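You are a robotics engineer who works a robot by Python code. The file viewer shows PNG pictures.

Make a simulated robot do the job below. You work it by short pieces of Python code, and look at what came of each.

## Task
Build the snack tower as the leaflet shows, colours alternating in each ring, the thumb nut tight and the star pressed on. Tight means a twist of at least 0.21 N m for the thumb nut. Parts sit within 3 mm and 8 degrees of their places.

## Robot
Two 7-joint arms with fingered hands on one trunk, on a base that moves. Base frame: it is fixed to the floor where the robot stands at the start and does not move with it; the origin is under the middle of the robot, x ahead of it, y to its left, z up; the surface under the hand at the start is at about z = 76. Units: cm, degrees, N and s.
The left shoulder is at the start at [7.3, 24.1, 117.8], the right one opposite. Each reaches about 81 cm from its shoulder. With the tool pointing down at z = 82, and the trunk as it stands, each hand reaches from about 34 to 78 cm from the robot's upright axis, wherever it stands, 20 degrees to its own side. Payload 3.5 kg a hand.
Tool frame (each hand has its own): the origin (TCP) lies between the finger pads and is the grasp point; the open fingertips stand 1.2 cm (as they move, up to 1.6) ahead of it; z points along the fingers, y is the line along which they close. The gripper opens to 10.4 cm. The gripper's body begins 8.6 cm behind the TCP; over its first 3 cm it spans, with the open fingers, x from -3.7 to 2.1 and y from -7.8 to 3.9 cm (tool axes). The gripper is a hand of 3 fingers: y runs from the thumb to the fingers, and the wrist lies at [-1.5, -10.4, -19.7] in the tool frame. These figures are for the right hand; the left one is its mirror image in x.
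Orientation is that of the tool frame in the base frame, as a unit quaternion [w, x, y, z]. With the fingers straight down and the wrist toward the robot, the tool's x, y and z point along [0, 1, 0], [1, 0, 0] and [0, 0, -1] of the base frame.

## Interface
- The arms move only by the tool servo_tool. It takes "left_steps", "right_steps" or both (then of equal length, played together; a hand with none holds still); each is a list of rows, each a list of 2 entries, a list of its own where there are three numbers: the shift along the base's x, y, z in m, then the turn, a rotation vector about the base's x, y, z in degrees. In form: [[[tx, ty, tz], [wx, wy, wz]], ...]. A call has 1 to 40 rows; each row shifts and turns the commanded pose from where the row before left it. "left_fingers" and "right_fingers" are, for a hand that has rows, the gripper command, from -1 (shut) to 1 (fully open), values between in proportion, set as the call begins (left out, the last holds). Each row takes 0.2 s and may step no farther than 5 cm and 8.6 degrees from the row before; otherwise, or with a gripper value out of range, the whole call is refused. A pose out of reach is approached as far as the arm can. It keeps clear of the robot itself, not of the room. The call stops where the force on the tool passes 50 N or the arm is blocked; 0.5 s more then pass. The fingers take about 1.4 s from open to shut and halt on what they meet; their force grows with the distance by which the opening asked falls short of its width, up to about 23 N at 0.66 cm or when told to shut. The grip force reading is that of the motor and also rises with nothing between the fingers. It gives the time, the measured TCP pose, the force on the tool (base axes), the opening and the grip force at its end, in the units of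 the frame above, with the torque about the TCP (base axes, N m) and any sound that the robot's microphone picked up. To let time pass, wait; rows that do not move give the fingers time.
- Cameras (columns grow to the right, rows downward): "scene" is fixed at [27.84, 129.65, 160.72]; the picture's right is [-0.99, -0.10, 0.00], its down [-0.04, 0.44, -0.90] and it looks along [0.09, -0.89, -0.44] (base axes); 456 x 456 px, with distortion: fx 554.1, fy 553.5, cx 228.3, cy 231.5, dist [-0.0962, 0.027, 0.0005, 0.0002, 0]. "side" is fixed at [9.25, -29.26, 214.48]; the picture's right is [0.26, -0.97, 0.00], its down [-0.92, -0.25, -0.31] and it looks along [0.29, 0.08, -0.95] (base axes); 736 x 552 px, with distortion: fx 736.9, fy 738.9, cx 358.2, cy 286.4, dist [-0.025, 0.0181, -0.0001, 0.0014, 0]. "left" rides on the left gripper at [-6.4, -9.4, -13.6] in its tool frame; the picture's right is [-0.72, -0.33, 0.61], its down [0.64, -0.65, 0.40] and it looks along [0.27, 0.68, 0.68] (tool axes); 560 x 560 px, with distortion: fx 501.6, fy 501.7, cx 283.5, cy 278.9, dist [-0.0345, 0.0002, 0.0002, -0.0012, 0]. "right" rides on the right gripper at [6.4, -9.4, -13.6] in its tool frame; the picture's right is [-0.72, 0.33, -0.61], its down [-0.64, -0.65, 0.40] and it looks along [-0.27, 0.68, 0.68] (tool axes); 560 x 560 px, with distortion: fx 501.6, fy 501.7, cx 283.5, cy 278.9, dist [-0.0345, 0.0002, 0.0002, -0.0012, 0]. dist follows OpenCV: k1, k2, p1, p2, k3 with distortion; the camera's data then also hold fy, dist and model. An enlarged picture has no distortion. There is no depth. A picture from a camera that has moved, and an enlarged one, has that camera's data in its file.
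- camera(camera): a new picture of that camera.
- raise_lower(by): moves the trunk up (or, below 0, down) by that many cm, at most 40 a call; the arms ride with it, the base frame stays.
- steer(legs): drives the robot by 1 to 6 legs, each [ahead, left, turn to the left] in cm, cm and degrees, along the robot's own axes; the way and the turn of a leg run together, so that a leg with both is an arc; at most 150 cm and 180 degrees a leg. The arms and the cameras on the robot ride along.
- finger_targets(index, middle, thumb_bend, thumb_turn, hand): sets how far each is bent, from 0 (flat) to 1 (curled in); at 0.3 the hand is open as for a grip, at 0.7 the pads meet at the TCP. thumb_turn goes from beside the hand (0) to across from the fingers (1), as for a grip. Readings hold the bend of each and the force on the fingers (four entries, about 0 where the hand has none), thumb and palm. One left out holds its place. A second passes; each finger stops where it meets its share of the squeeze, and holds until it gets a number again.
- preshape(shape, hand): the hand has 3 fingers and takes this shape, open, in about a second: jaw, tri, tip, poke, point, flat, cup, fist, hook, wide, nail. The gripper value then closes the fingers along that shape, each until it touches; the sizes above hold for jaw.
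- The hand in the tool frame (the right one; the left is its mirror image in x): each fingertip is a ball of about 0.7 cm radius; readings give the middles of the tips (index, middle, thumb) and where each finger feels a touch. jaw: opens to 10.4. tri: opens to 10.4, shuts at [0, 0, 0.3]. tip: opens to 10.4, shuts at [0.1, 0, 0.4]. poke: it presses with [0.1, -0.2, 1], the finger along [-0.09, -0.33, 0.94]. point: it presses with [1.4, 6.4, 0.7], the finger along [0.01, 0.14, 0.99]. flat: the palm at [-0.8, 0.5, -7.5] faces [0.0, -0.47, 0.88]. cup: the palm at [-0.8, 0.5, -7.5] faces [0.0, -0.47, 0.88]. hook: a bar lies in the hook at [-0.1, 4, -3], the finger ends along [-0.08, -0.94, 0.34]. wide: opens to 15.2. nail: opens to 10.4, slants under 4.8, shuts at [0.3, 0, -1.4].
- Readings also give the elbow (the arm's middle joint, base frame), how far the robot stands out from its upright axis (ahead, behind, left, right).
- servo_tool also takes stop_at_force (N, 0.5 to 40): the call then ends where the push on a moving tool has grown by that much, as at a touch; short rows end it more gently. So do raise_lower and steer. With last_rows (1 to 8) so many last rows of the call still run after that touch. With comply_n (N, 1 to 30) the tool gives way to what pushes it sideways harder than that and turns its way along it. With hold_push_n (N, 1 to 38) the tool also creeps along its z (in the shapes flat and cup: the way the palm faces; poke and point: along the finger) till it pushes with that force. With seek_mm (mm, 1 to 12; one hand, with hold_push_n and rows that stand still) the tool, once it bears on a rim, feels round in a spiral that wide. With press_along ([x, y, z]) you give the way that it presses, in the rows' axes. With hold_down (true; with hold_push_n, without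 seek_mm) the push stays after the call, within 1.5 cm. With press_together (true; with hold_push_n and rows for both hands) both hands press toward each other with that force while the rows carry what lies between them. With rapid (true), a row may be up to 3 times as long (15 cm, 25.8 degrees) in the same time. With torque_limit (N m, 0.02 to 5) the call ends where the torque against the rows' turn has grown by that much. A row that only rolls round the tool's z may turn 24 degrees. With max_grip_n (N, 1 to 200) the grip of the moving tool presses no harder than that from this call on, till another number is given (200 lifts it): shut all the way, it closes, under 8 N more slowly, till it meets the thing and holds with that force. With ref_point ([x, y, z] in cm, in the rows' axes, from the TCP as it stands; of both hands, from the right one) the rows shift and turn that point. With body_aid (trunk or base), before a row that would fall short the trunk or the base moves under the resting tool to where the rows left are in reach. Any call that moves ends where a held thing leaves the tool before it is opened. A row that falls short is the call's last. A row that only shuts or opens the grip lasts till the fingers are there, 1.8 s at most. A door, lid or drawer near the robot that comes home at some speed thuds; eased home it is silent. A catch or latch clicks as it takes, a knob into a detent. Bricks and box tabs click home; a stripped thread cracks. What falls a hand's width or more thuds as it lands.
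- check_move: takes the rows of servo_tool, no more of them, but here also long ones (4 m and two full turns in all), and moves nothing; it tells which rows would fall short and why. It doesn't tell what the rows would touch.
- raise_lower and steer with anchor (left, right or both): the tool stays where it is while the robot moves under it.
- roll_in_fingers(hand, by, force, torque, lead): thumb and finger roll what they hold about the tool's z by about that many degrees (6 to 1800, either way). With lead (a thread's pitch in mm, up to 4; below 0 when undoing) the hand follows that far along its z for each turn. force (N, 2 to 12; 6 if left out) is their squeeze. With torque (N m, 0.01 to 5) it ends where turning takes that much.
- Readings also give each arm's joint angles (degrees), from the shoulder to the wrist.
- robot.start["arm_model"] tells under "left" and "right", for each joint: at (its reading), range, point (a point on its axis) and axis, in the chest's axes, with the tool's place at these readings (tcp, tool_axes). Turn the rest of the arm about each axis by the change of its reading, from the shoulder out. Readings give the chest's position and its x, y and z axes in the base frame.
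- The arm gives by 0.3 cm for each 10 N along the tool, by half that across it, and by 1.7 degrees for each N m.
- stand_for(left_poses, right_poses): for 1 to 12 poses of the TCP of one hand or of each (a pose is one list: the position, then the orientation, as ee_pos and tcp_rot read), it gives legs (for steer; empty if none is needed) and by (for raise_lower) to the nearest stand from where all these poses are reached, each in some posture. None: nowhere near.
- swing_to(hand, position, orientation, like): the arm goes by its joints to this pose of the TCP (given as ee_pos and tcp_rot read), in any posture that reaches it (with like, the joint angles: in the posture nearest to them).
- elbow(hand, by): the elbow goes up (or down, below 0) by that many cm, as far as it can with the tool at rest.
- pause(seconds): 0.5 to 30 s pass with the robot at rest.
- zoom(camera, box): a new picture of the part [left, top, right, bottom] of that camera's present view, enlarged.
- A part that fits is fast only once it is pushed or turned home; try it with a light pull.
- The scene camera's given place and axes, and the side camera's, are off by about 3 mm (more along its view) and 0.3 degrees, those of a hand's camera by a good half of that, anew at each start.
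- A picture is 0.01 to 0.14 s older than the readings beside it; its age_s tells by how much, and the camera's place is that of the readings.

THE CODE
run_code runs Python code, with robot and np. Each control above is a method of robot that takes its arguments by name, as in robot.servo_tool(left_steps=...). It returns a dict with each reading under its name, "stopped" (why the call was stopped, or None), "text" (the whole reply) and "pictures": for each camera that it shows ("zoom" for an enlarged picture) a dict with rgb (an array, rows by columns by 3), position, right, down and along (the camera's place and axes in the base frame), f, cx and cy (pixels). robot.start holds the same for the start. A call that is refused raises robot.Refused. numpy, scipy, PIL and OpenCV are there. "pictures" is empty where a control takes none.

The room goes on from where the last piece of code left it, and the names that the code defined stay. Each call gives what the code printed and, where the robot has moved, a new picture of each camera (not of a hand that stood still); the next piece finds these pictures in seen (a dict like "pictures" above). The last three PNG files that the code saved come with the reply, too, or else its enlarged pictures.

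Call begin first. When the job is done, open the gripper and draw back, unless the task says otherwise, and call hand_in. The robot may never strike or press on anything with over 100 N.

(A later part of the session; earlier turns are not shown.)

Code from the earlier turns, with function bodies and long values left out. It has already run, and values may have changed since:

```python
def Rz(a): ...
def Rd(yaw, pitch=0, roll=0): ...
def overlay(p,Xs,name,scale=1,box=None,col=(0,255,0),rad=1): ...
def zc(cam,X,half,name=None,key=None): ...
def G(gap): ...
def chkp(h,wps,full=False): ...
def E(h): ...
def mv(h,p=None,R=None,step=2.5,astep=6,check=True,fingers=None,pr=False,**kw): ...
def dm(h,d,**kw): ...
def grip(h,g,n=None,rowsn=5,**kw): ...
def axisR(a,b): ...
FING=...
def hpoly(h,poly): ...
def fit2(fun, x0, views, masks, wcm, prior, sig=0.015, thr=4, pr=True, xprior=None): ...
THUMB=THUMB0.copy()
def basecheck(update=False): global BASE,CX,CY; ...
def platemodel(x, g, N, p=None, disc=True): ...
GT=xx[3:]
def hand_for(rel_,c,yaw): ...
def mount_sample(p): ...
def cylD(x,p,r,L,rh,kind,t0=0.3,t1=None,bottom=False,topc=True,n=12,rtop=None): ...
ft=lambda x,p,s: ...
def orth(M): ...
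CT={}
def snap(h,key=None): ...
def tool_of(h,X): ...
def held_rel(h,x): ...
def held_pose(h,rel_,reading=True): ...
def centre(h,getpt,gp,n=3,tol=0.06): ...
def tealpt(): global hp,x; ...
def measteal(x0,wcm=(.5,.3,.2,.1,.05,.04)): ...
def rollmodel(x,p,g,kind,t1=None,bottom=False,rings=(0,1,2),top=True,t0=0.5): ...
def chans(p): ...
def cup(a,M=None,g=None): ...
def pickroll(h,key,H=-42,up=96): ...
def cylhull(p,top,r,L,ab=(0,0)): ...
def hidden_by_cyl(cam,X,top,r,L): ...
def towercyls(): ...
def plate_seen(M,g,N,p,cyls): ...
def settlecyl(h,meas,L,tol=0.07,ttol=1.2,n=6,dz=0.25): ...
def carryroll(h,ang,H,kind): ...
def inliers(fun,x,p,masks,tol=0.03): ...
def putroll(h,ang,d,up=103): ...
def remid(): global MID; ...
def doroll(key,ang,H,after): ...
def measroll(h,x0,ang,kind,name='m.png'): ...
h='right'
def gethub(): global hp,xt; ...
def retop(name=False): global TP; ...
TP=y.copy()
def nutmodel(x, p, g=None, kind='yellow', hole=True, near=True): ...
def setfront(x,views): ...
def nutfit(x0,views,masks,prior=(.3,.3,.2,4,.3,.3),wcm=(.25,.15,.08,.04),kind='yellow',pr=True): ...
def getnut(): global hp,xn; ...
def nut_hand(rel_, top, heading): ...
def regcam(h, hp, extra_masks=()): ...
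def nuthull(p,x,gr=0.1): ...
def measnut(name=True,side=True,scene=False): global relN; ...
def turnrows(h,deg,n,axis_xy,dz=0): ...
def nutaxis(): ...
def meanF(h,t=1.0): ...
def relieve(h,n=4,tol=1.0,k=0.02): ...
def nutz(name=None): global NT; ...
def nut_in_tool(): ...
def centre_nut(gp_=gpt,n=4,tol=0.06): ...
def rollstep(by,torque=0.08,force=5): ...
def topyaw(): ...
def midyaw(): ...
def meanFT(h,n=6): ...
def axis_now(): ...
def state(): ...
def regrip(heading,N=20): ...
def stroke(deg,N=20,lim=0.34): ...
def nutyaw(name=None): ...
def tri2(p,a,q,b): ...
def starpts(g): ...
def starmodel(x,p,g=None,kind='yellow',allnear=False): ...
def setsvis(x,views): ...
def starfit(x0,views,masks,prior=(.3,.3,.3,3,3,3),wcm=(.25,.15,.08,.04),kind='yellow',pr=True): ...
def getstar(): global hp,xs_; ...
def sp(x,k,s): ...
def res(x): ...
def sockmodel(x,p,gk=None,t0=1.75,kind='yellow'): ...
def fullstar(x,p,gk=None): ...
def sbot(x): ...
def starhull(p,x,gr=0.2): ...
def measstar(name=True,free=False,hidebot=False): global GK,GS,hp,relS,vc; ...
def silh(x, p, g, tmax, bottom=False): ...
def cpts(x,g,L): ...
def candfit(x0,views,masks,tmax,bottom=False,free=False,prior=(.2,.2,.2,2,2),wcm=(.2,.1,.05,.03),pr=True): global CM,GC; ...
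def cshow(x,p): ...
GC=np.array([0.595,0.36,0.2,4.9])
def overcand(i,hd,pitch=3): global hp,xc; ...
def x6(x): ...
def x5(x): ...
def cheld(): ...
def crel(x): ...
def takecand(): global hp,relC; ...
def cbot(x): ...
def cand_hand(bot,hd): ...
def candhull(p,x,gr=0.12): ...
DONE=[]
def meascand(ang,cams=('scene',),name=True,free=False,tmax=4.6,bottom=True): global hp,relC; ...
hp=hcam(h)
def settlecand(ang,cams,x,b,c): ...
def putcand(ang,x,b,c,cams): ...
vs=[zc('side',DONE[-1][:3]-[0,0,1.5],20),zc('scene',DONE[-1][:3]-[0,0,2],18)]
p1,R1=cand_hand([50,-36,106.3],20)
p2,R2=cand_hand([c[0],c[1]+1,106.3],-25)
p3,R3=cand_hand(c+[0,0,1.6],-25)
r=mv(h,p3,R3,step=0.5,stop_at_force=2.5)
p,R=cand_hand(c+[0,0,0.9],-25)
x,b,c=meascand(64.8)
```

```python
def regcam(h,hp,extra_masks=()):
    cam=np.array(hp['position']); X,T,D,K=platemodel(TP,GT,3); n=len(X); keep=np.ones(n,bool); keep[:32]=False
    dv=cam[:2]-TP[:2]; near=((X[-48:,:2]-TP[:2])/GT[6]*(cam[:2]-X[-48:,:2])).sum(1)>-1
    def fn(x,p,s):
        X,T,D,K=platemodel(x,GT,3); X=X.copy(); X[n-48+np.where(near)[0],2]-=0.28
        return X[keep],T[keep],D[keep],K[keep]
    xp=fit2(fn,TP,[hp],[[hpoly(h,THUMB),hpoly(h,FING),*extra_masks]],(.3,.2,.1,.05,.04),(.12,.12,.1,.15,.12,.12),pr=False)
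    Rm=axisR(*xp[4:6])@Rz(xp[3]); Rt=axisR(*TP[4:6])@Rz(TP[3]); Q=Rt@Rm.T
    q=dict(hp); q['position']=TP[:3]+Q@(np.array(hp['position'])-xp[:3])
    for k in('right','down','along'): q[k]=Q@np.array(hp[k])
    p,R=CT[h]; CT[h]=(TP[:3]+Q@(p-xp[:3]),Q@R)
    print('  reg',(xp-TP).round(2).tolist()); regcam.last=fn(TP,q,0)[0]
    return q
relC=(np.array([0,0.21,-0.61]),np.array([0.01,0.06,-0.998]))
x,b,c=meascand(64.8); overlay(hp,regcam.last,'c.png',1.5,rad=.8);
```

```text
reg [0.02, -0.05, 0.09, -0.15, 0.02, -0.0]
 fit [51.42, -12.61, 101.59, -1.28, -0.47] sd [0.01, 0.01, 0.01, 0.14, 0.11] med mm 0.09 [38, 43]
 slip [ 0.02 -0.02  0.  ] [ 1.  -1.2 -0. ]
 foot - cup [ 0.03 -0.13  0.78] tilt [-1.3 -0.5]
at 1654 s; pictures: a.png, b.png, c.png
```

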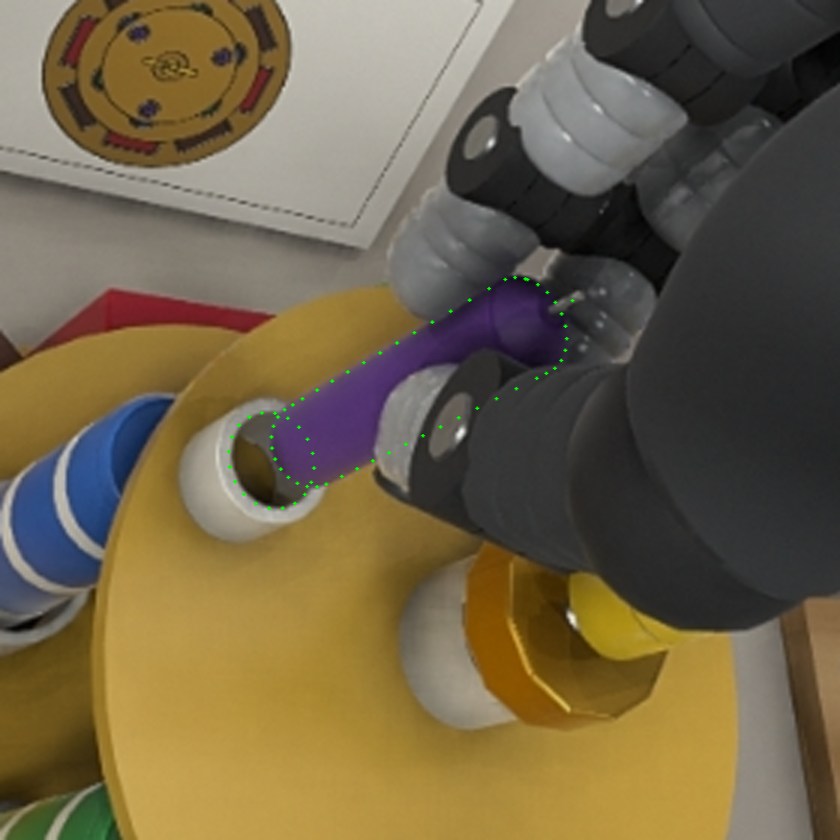

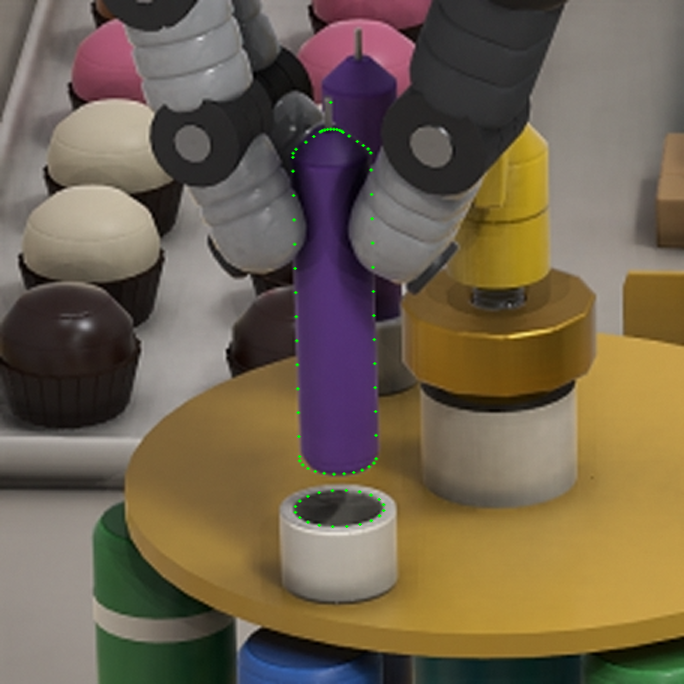

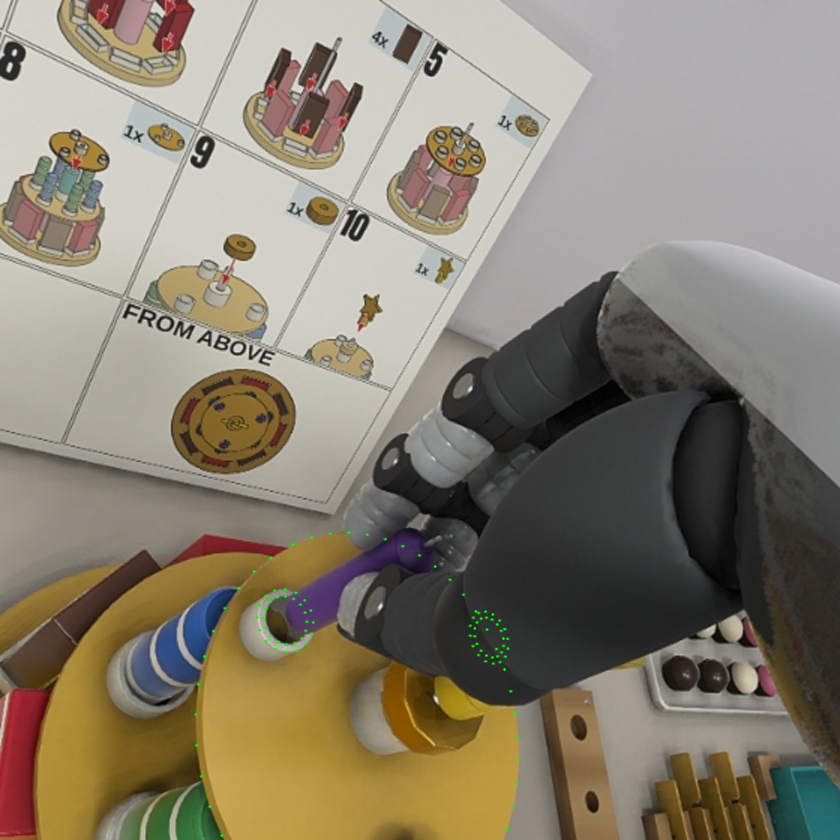

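```python
x,b,c=settlecand(64.8,('scene',),x,b,c)
```

```text
reg [0.11, 0.05, 0.03, -0.05, -0.02, 0.0]
 fit [51.49, -12.52, 101.15, 0.79, 0.66] sd [0.01, 0.01, 0.01, 0.15, 0.11] med mm 0.09 [38, 45]
 slip [-0.04  0.06  0.06] [-0.5  1.2  0.1]
 foot - cup [-0.    0.13  0.34] tilt [0.8 0.7]
  reg [0.01, 0.07, -0.03, -0.09, 0.02, 0.02]
 fit [51.48, -12.61, 101.06, 0.9, 0.5] sd [0.01, 0.01, 0.01, 0.14, 0.1] med mm 0.08 [38, 49]
 slip [ 0.02 -0.03 -0.03] [-0.1 -0.1 -0. ]
 foot - cup [0.   0.05 0.25] tilt [0.9 0.5]
rest [-0.   -0.05]
  STOP: stopped in row 9 (right hand): the force on the tool changed by as much as was asked; the commanded pose now lies on the row's line, as far along as the tool got F [0.1, 0.6, -0.2]
  reg [0.1, -0.02, 0.04, -0.05, -0.01, 0.01]
 fit [51.49, -12.63, 100.8, 4.14, 1.14] sd [0.01, 0.02, 0.01, 0.56, 0.26] med mm 0.09 [24, 32]
 slip [-0.06  0.06  0.03] [-2.7  1.9  0.2]
 foot - cup [-0.04  0.32  0.01] tilt [4.1 1.1]
at 1659 s; pictures: scene, right, side, a.png, b.png
```

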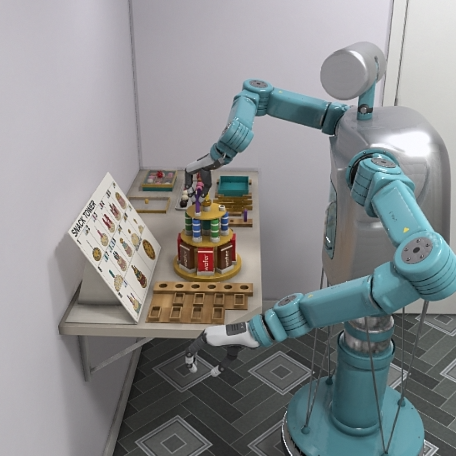

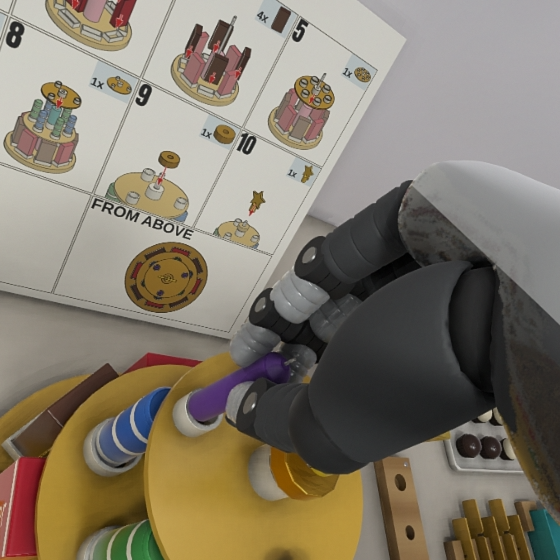

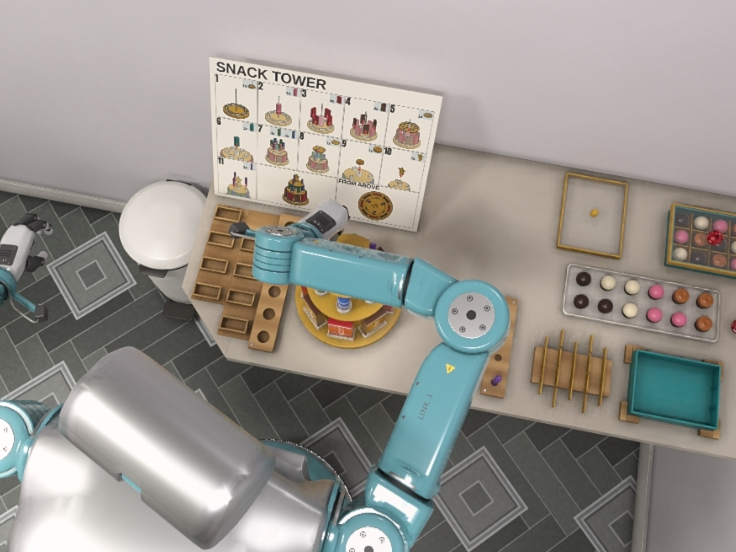

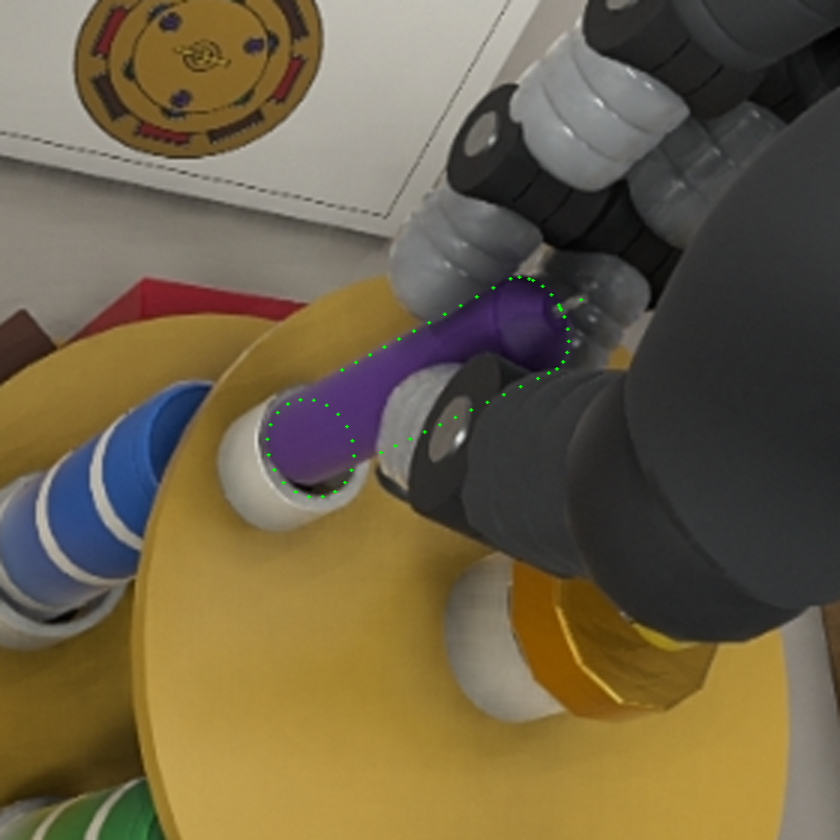

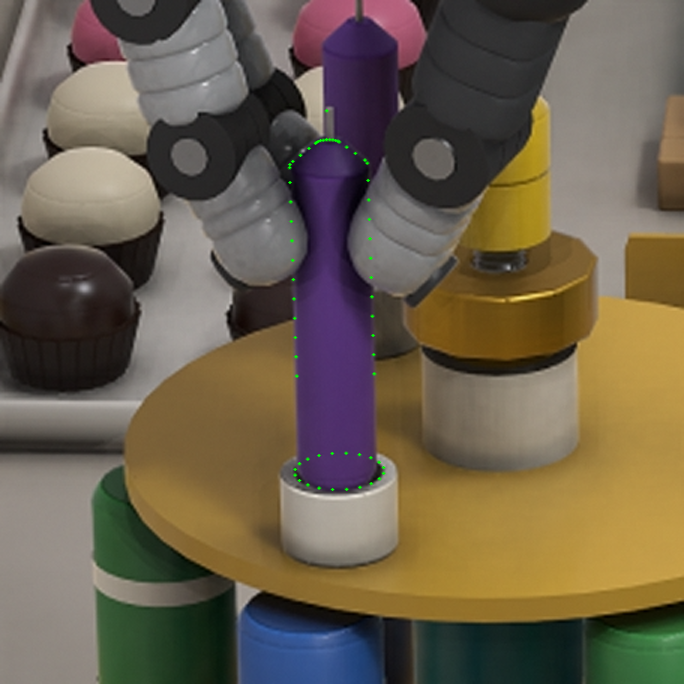

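```python
x,b,c=meascand(64.8,name=False)
dm(h,[0,0,0.2],step=0.1,check=False)
x,b,c=meascand(64.8)
```

```text
reg [0.09, -0.02, 0.05, -0.05, -0.02, -0.0]
 fit [51.47, -12.59, 100.82, 1.67, 0.23] sd [0.01, 0.01, 0.01, 0.16, 0.1] med mm 0.09 [39, 51]
 slip [ 0.03 -0.04 -0.03] [ 1.9 -1.9 -0.2]
 foot - cup [0.02 0.14 0.01] tilt [1.7 0.2]
  reg [0.1, -0.01, 0.05, 0.04, -0.04, -0.01]
 fit [51.44, -12.57, 100.96, 1.67, -0.1] sd [0.01, 0.01, 0.01, 0.16, 0.11] med mm 0.10 [39, 46]
 slip [ 0.03 -0.04 -0.06] [-0.  -0.1 -0. ]
 foot - cup [0.01 0.16 0.16] tilt [ 1.7 -0.1]
at 1660 s; pictures: scene, side, a.png, b.png
```

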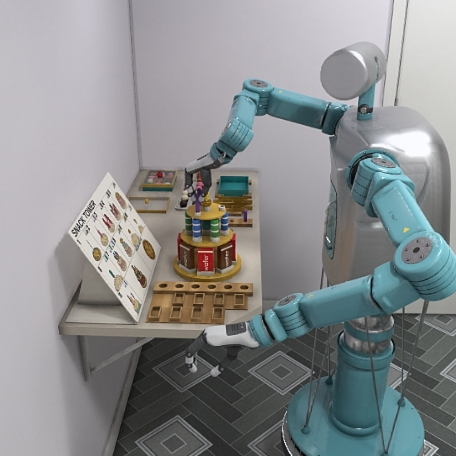

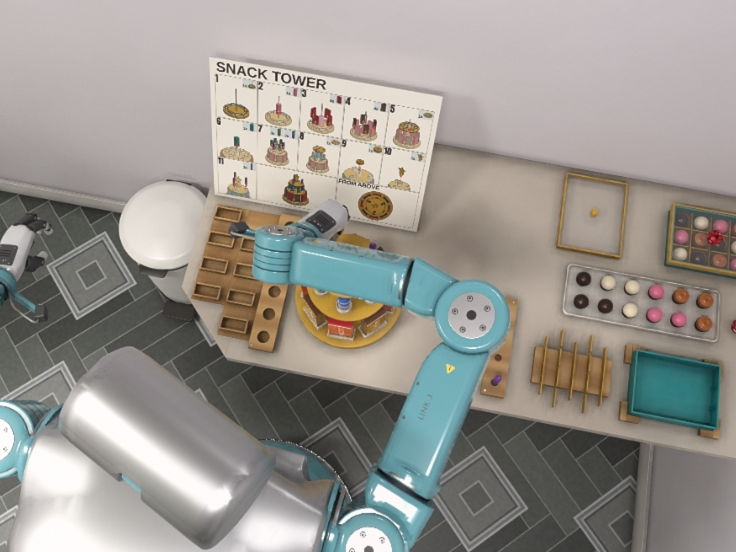

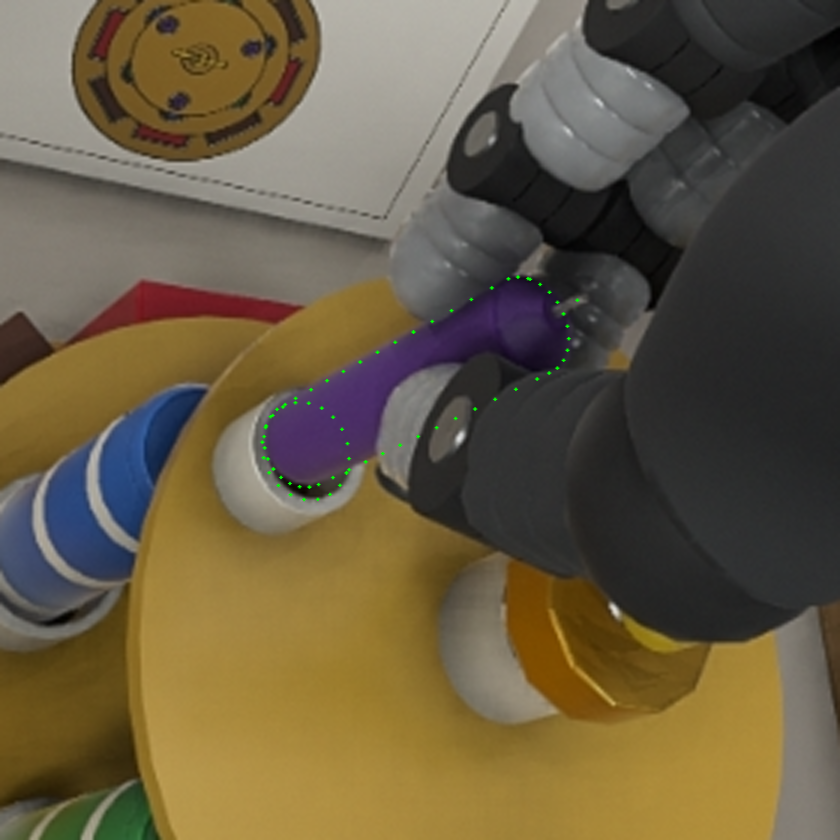

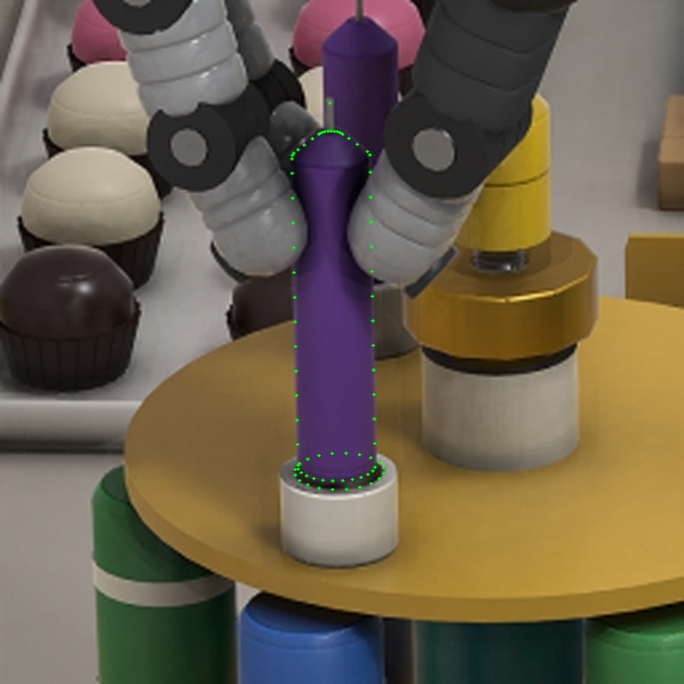

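```python
def finecand(ang,cams,x,b,c,bias=(0,0)):
    for i in range(7):
        e=(c-b)[:2]+bias
        if np.linalg.norm(e)<0.05 and (b-c)[2]<0.2: break
        dm(h,[*e*0.7,np.clip(0.14-(b-c)[2],-.1,.1)*0.6],check=False); x,b,c=meascand(ang,cams,name=False)
    print('rest',e)
    r=dm(h,[0,0,-((b-c)[2]+0.55)],step=0.06,stop_at_force=2,check=False)
    return meascand(ang,cams,tmax=3.6,bottom=False)
x,b,c=finecand(64.8,('scene',),x,b,c,bias=(-0.02,-0.02))
```

```text
reg [0.02, 0.03, -0.04, -0.08, 0.0, 0.03]
 fit [51.36, -12.66, 100.95, 1.4, -1.69] sd [0.01, 0.01, 0.01, 0.15, 0.1] med mm 0.08 [37, 48]
 slip [0.01 0.01 0.05] [-0.4 -1.6 -0.1]
 foot - cup [0.07 0.05 0.14] tilt [ 1.4 -1.7]
  reg [0.02, 0.04, -0.04, -0.1, 0.01, 0.03]
 fit [51.36, -12.66, 100.95, 1.44, -1.54] sd [0.01, 0.01, 0.01, 0.16, 0.11] med mm 0.09 [37, 48]
 slip [ 0.    0.01 -0.01] [0.  0.2 0. ]
 foot - cup [0.06 0.05 0.14] tilt [ 1.4 -1.5]
  reg [0.04, -0.04, 0.09, -0.04, -0.0, 0.01]
 fit [51.29, -12.82, 100.96, 1.98, -0.89] sd [0.01, 0.01, 0.01, 0.17, 0.1] med mm 0.09 [38, 48]
 slip [-0.05  0.04  0.01] [-0.2  0.8  0. ]
 foot - cup [-0.07 -0.06  0.15] tilt [ 2.  -0.9]
  reg [0.03, -0.03, 0.1, -0.03, -0.0, -0.02]
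 fit [51.28, -12.8, 100.96, 1.89, -0.9] sd [0.01, 0.01, 0.01, 0.17, 0.11] med mm 0.09 [38, 48]
 slip [ 0.01 -0.02 -0.02] [ 0.1 -0.1 -0. ]
 foot - cup [-0.07 -0.05  0.15] tilt [ 1.9 -0.9]
  reg [0.03, -0.03, 0.09, -0.03, -0.0, -0.02]
 fit [51.29, -12.82, 100.95, 2.01, -0.85] sd [0.01, 0.01, 0.01, 0.17, 0.1] med mm 0.09 [37, 48]
 slip [-0.01  0.02  0.01] [-0.1  0.1  0. ]
 foot - cup [-0.07 -0.06  0.15] tilt [ 2.  -0.8]
  reg [-0.05, -0.03, 0.03, -0.08, 0.01, -0.0]
 fit [51.38, -12.78, 100.95, 1.67, -0.87] sd [0.01, 0.01, 0.01, 0.16, 0.1] med mm 0.08 [37, 47]
 slip [ 0.04 -0.06 -0.07] [ 0.3 -0.2 -0. ]
 foot - cup [ 0.02 -0.05  0.14] tilt [ 1.7 -0.9]
rest [-0.04  0.03]
  reg [-0.06, -0.1, -0.0, -0.04, -0.0, 0.01]
 fit [51.46, -12.73, 100.25, 3.09, -0.05] sd [0.01, 0.02, 0.01, 0.58, 0.24] med mm 0.08 [22, 30]
 slip [-0.06  0.09  0.11] [-1.   1.4  0.1]
 foot - cup [ 0.03  0.12 -0.55] tilt [ 3.1 -0. ]
at 1669 s; pictures: scene, right, side, a.png, b.png
```

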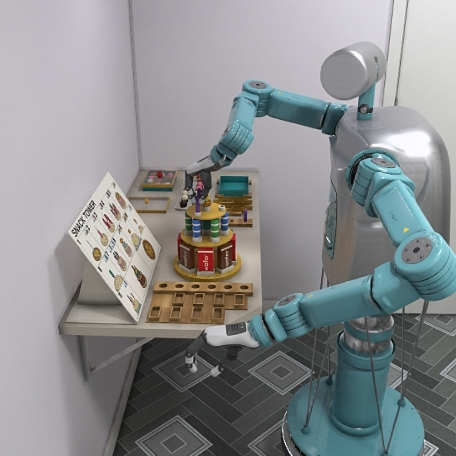

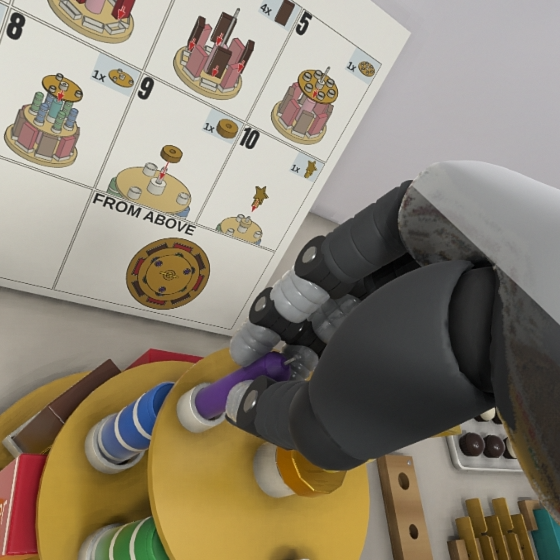

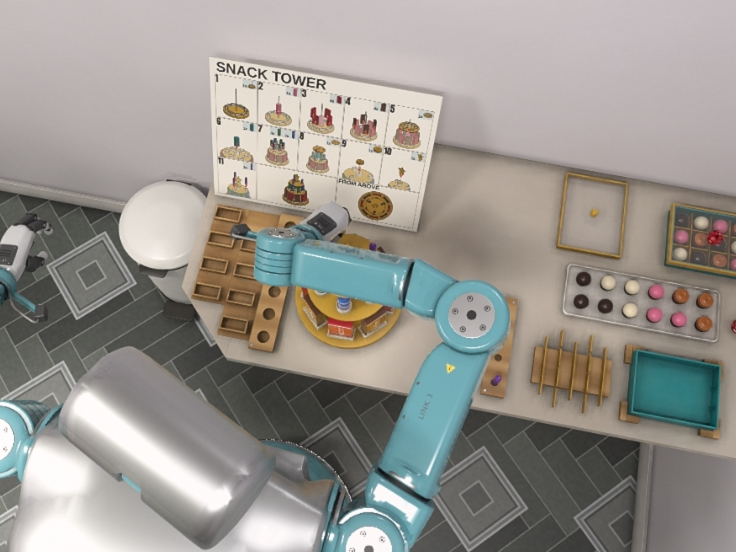

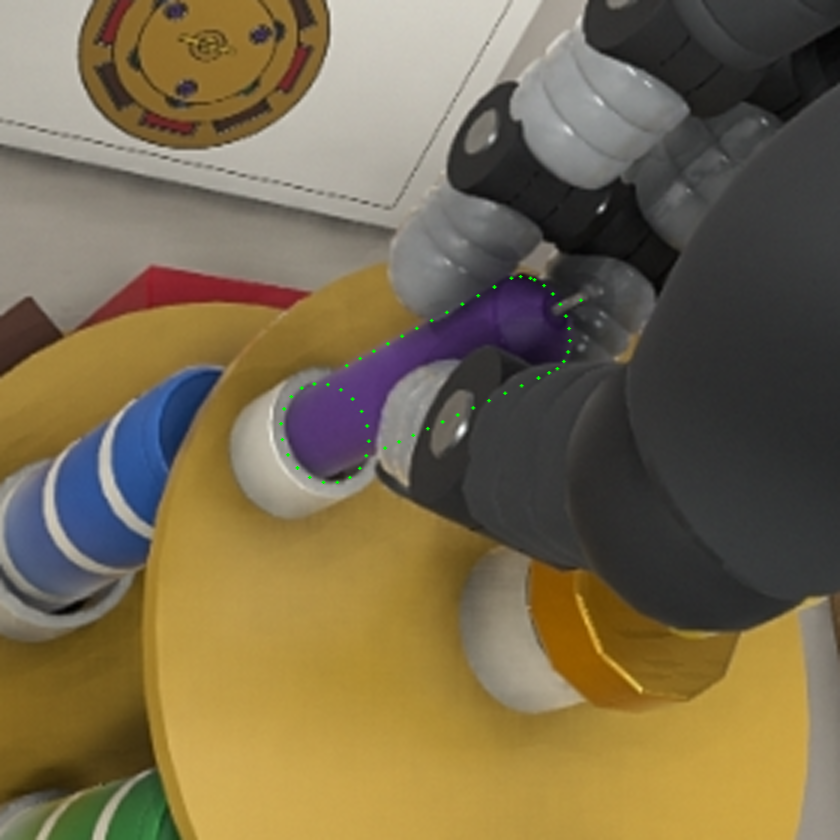

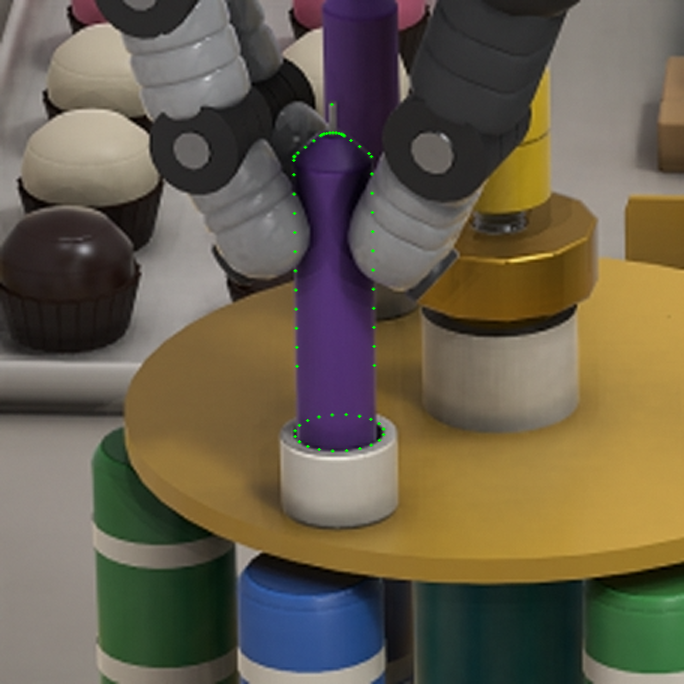

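```python
putcand(64.8,x,b,c,('scene',))
mv(h,[E(h)[0],E(h)[1],108.5],step=1); mv(h,[48,-40,108],Rd(35,3),step=1.8)
vs=[zc('side',DONE[-1][:3]-[0,0,1.5],20),zc('scene',DONE[-1][:3]-[0,0,2],18)]
DONE[-1]=candfit(DONE[-1],vs,[[],[]],3.2); print(cbot(DONE[-1])-cup(64.8,TP,GT))
overlay(vs[0],cshow(DONE[-1],vs[0]),'a.png',1,rad=1); overlay(vs[1],cshow(DONE[-1],vs[1]),'b.png',1.5,rad=1); retop(); basecheck()
```

```text
STOP: stopped in row 13 (right hand): the force on the tool changed by as much as was asked; the commanded pose now lies on the row's line, as far along as the tool got F [0.6, 0.3, 1.0]
went 0.488979238954272 of 0.6401583930675678
  reg [0.1, 0.04, -0.01, 0.03, 0.0, 0.0]
 fit [51.47, -12.66, 99.6, 2.52, 0.19] sd [0.01, 0.02, 0.01, 0.63, 0.27] med mm 0.08 [24, 31]
 slip [ 0.02  0.   -0.02] [ 0.7  0.1 -0. ]
 foot - cup [ 0.02  0.15 -1.2 ] tilt [2.5 0.2]
gap 2.42 grip 0.1 ff [0.0, 0.1, 0.1, 0.0, 0.0, 0.0] tips [[0.87, 1.86, 0.47], [-0.92, 1.87, 0.38], [0.0, -2.01, 0.31]] F [0.4, -0.3, 0.0]
 fit [51.47, -12.54, 99.75, -0.05, -0.12] sd [0.01, 0.01, 0.01, 0.22, 0.2] med mm 0.05 [26, 36]
[ 0.05  0.04 -1.06]
 fit [49.56, -16.68, 94.37, -174.55, -0.08, -0.08] sd [0.0, 0.0, 0.0, 0.04, 0.04, 0.04] med mm 0.09 [132, 114]
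 base check: shift [-0.014, -0.013, -0.072] n 34 of 34 med px 0.14
at 1686 s; pictures: scene, right, side, a.png, b.png
```

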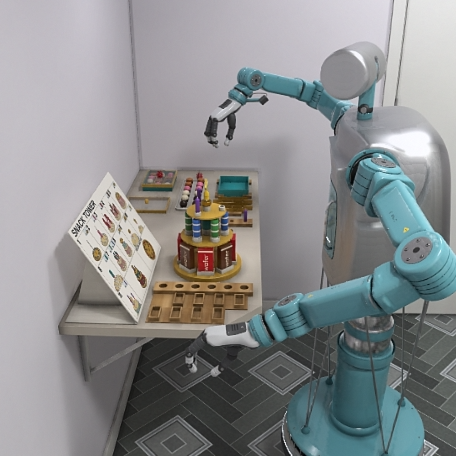

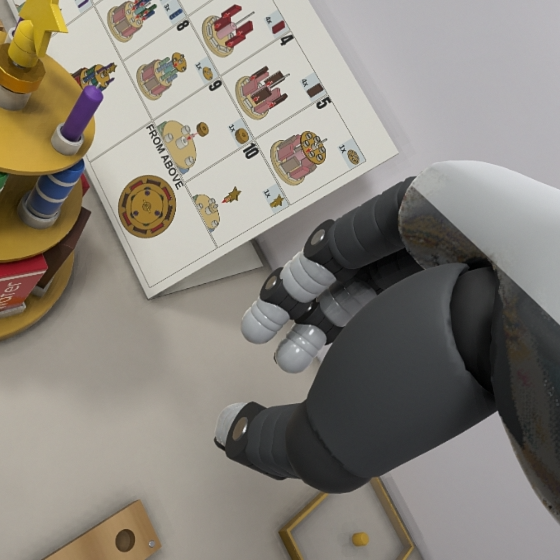

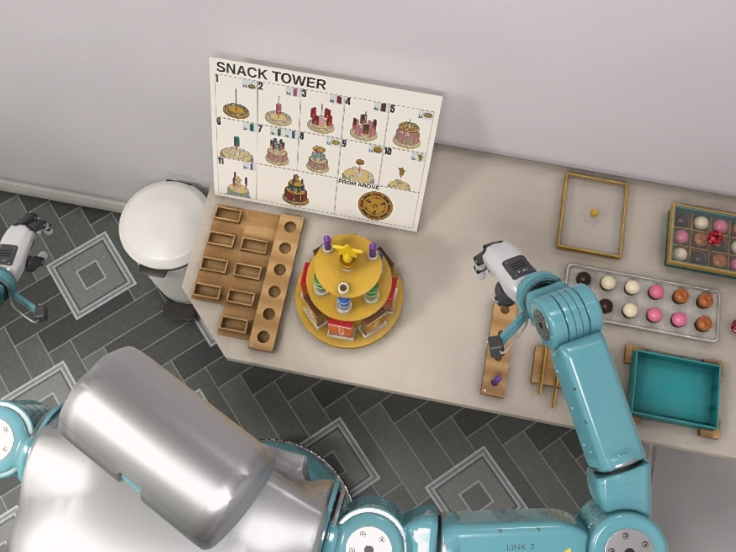

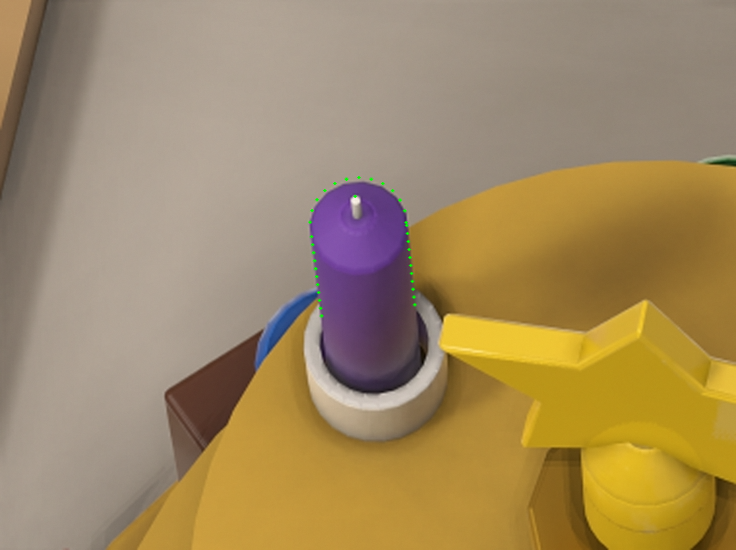

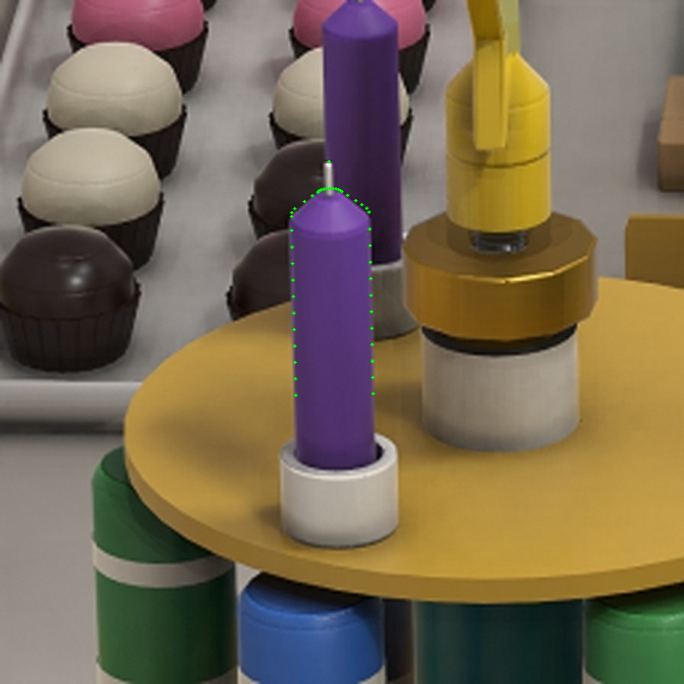

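```python
mv(h,[44,-45,98],Rd(35,3))
overcand(2,35); takecand()
mv(h,[E(h)[0],E(h)[1],90],step=1.5)
c=cup(184.8,TP,GT)
p1,R1=cand_hand([44,-36,98.5],70); p2,R2=cand_hand([c[0]-1.5,c[1],98.5],88); p3,R3=cand_hand(c+[0,0,1.6],88)
print(chkp(h,[(p1,R1),(p2,R2),(p3,R3),(p3-[0,0,3],R3),(p3+[0,0,5],R3)]))
```

```text
resync right [-0.23 -0.02  0.28] [-0.17  0.23 -0.03]
  resync right [ 0.46 -0.02 -0.19] [-0.15 -0.05 -0.06]
 fit [40.27, -47.5, 81.19, -0.06, 0.55] sd [0.01, 0.01, 0.01, 0.21, 0.4] med mm 0.04 [23]
 corr [ 0.15 -0.06  0.15]
 fit [40.18, -47.49, 81.19, -0.05, 0.52] sd [0.01, 0.01, 0.01, 0.21, 0.4] med mm 0.03 [25]
 centre err (tool) [-0.03  0.06  0.1 ]
gap 1.34 grip 0.0 ff [0.0, 0.1, 0.1, 0.0, 0.1, 0.0] tips [[0.81, 1.4, 0.42], [-0.92, 1.39, 0.41], [-0.01, -1.45, 0.29]] F [-0.3, 0.5, -0.4]
gap 0.25 grip 4.6 ff [2.9, 2.3, 0.0, 0.1, 4.5, 0.1] tips [[0.91, 0.89, 0.49], [-0.78, 0.95, 0.33], [0.03, -1.01, 0.34]] F [0.2, 0.5, 1.4]
 fit [40.23, -47.46, 81.19, -2.46, -0.36] sd [0.03, 0.01, 0.02, 0.46, 2.5] med mm 0.04 [24]
(array([-0.  ,  0.41, -0.5 ]), array([ 0.04,  0.07, -1.  ]))
right t 1702.8 pos [ 40.18 -47.67  82.9 ] yaw 34.9 z [0.04, 0.024, -0.999] F [0.2, -0.4, -0.6] T [-0.01, 0.01, -0.03] gap 0.25 grip 5.5 stopped None
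 fit [40.44, -47.43, 83.19, -0.12, 0.01] sd [0.05, 0.01, 0.04, 0.13, 0.28] med mm 0.06 [35]
(array([-0.06,  0.39, -0.51]), array([-0.  ,  0.05, -1.  ]))
(True, 'every row is in reach')
at 1705 s; pictures: scene, right, side, a.png, b.png
```

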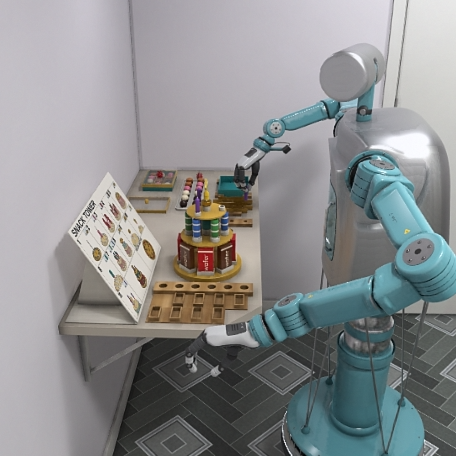

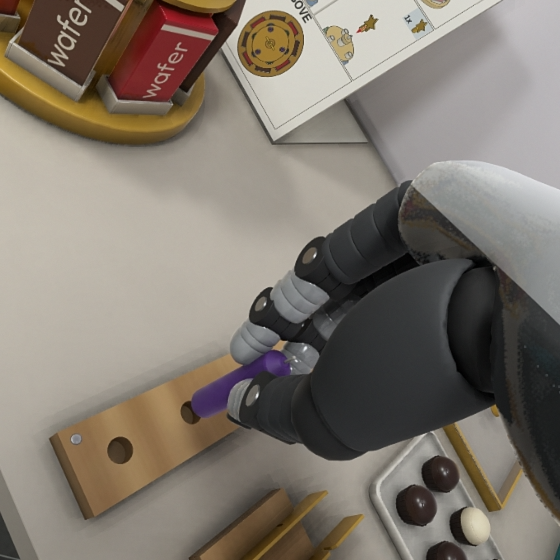

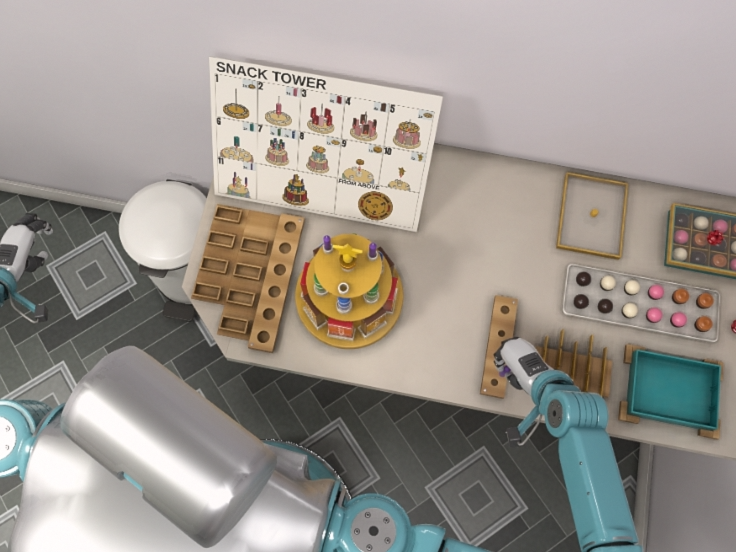

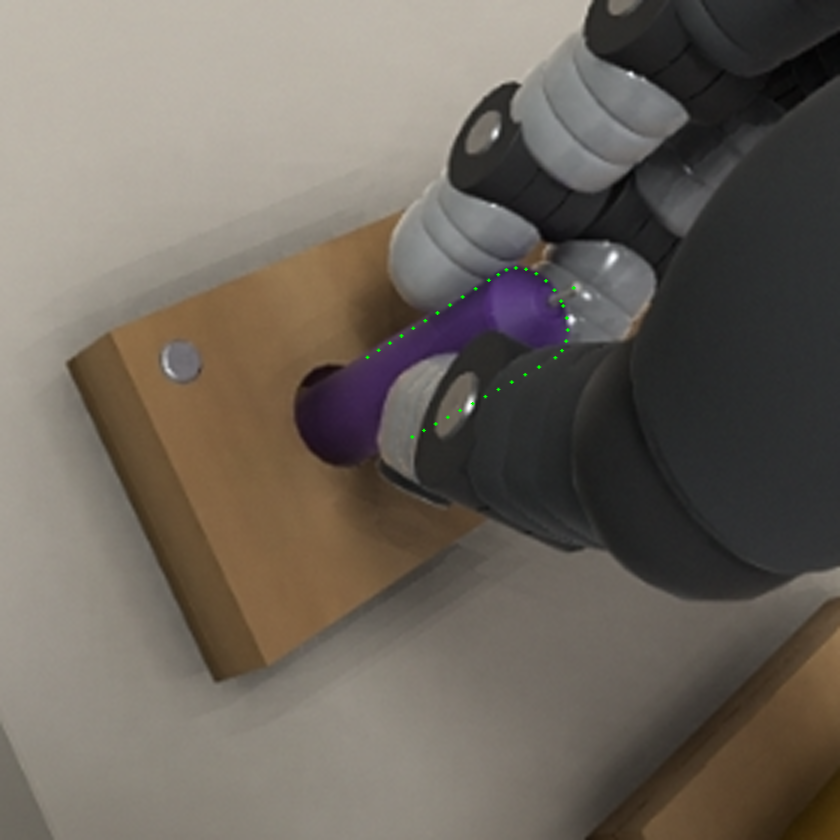

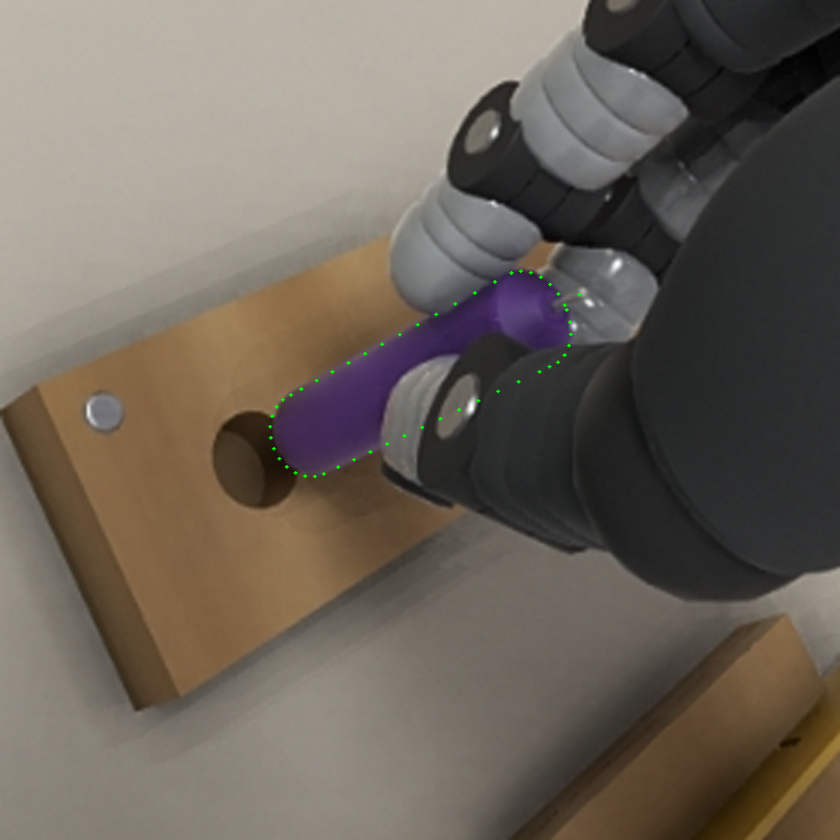

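```python
mv(h,p1,R1,step=1.5,astep=4); mv(h,p2,R2,step=1.2,astep=4); basecheck()
r=mv(h,p3,R3,step=0.5,stop_at_force=2.5); assert not r['stopped']
p,R=cand_hand(c+[0,0,0.9],88); mv(h,p,R,step=0.4)
x,b,c=meascand(184.8,('scene','side'))
```

```text
base check: shift [-0.013, -0.01, -0.06] n 33 of 34 med px 0.03
  reg [0.0, 0.06, 0.15, -0.26, -0.03, 0.06]
 fit [44.95, -17.25, 101.75, 0.44, -0.34] sd [0.01, 0.0, 0.01, 0.1, 0.1] med mm 0.10 [35, 36, 32]
 slip [ 0.08 -0.09 -0.13] [ 0.4 -0.4 -0. ]
 foot - cup [-0.1  -0.1   0.94] tilt [ 0.4 -0.3]
at 1715 s; pictures: scene, right, side, a.png, b.png, c.png
```

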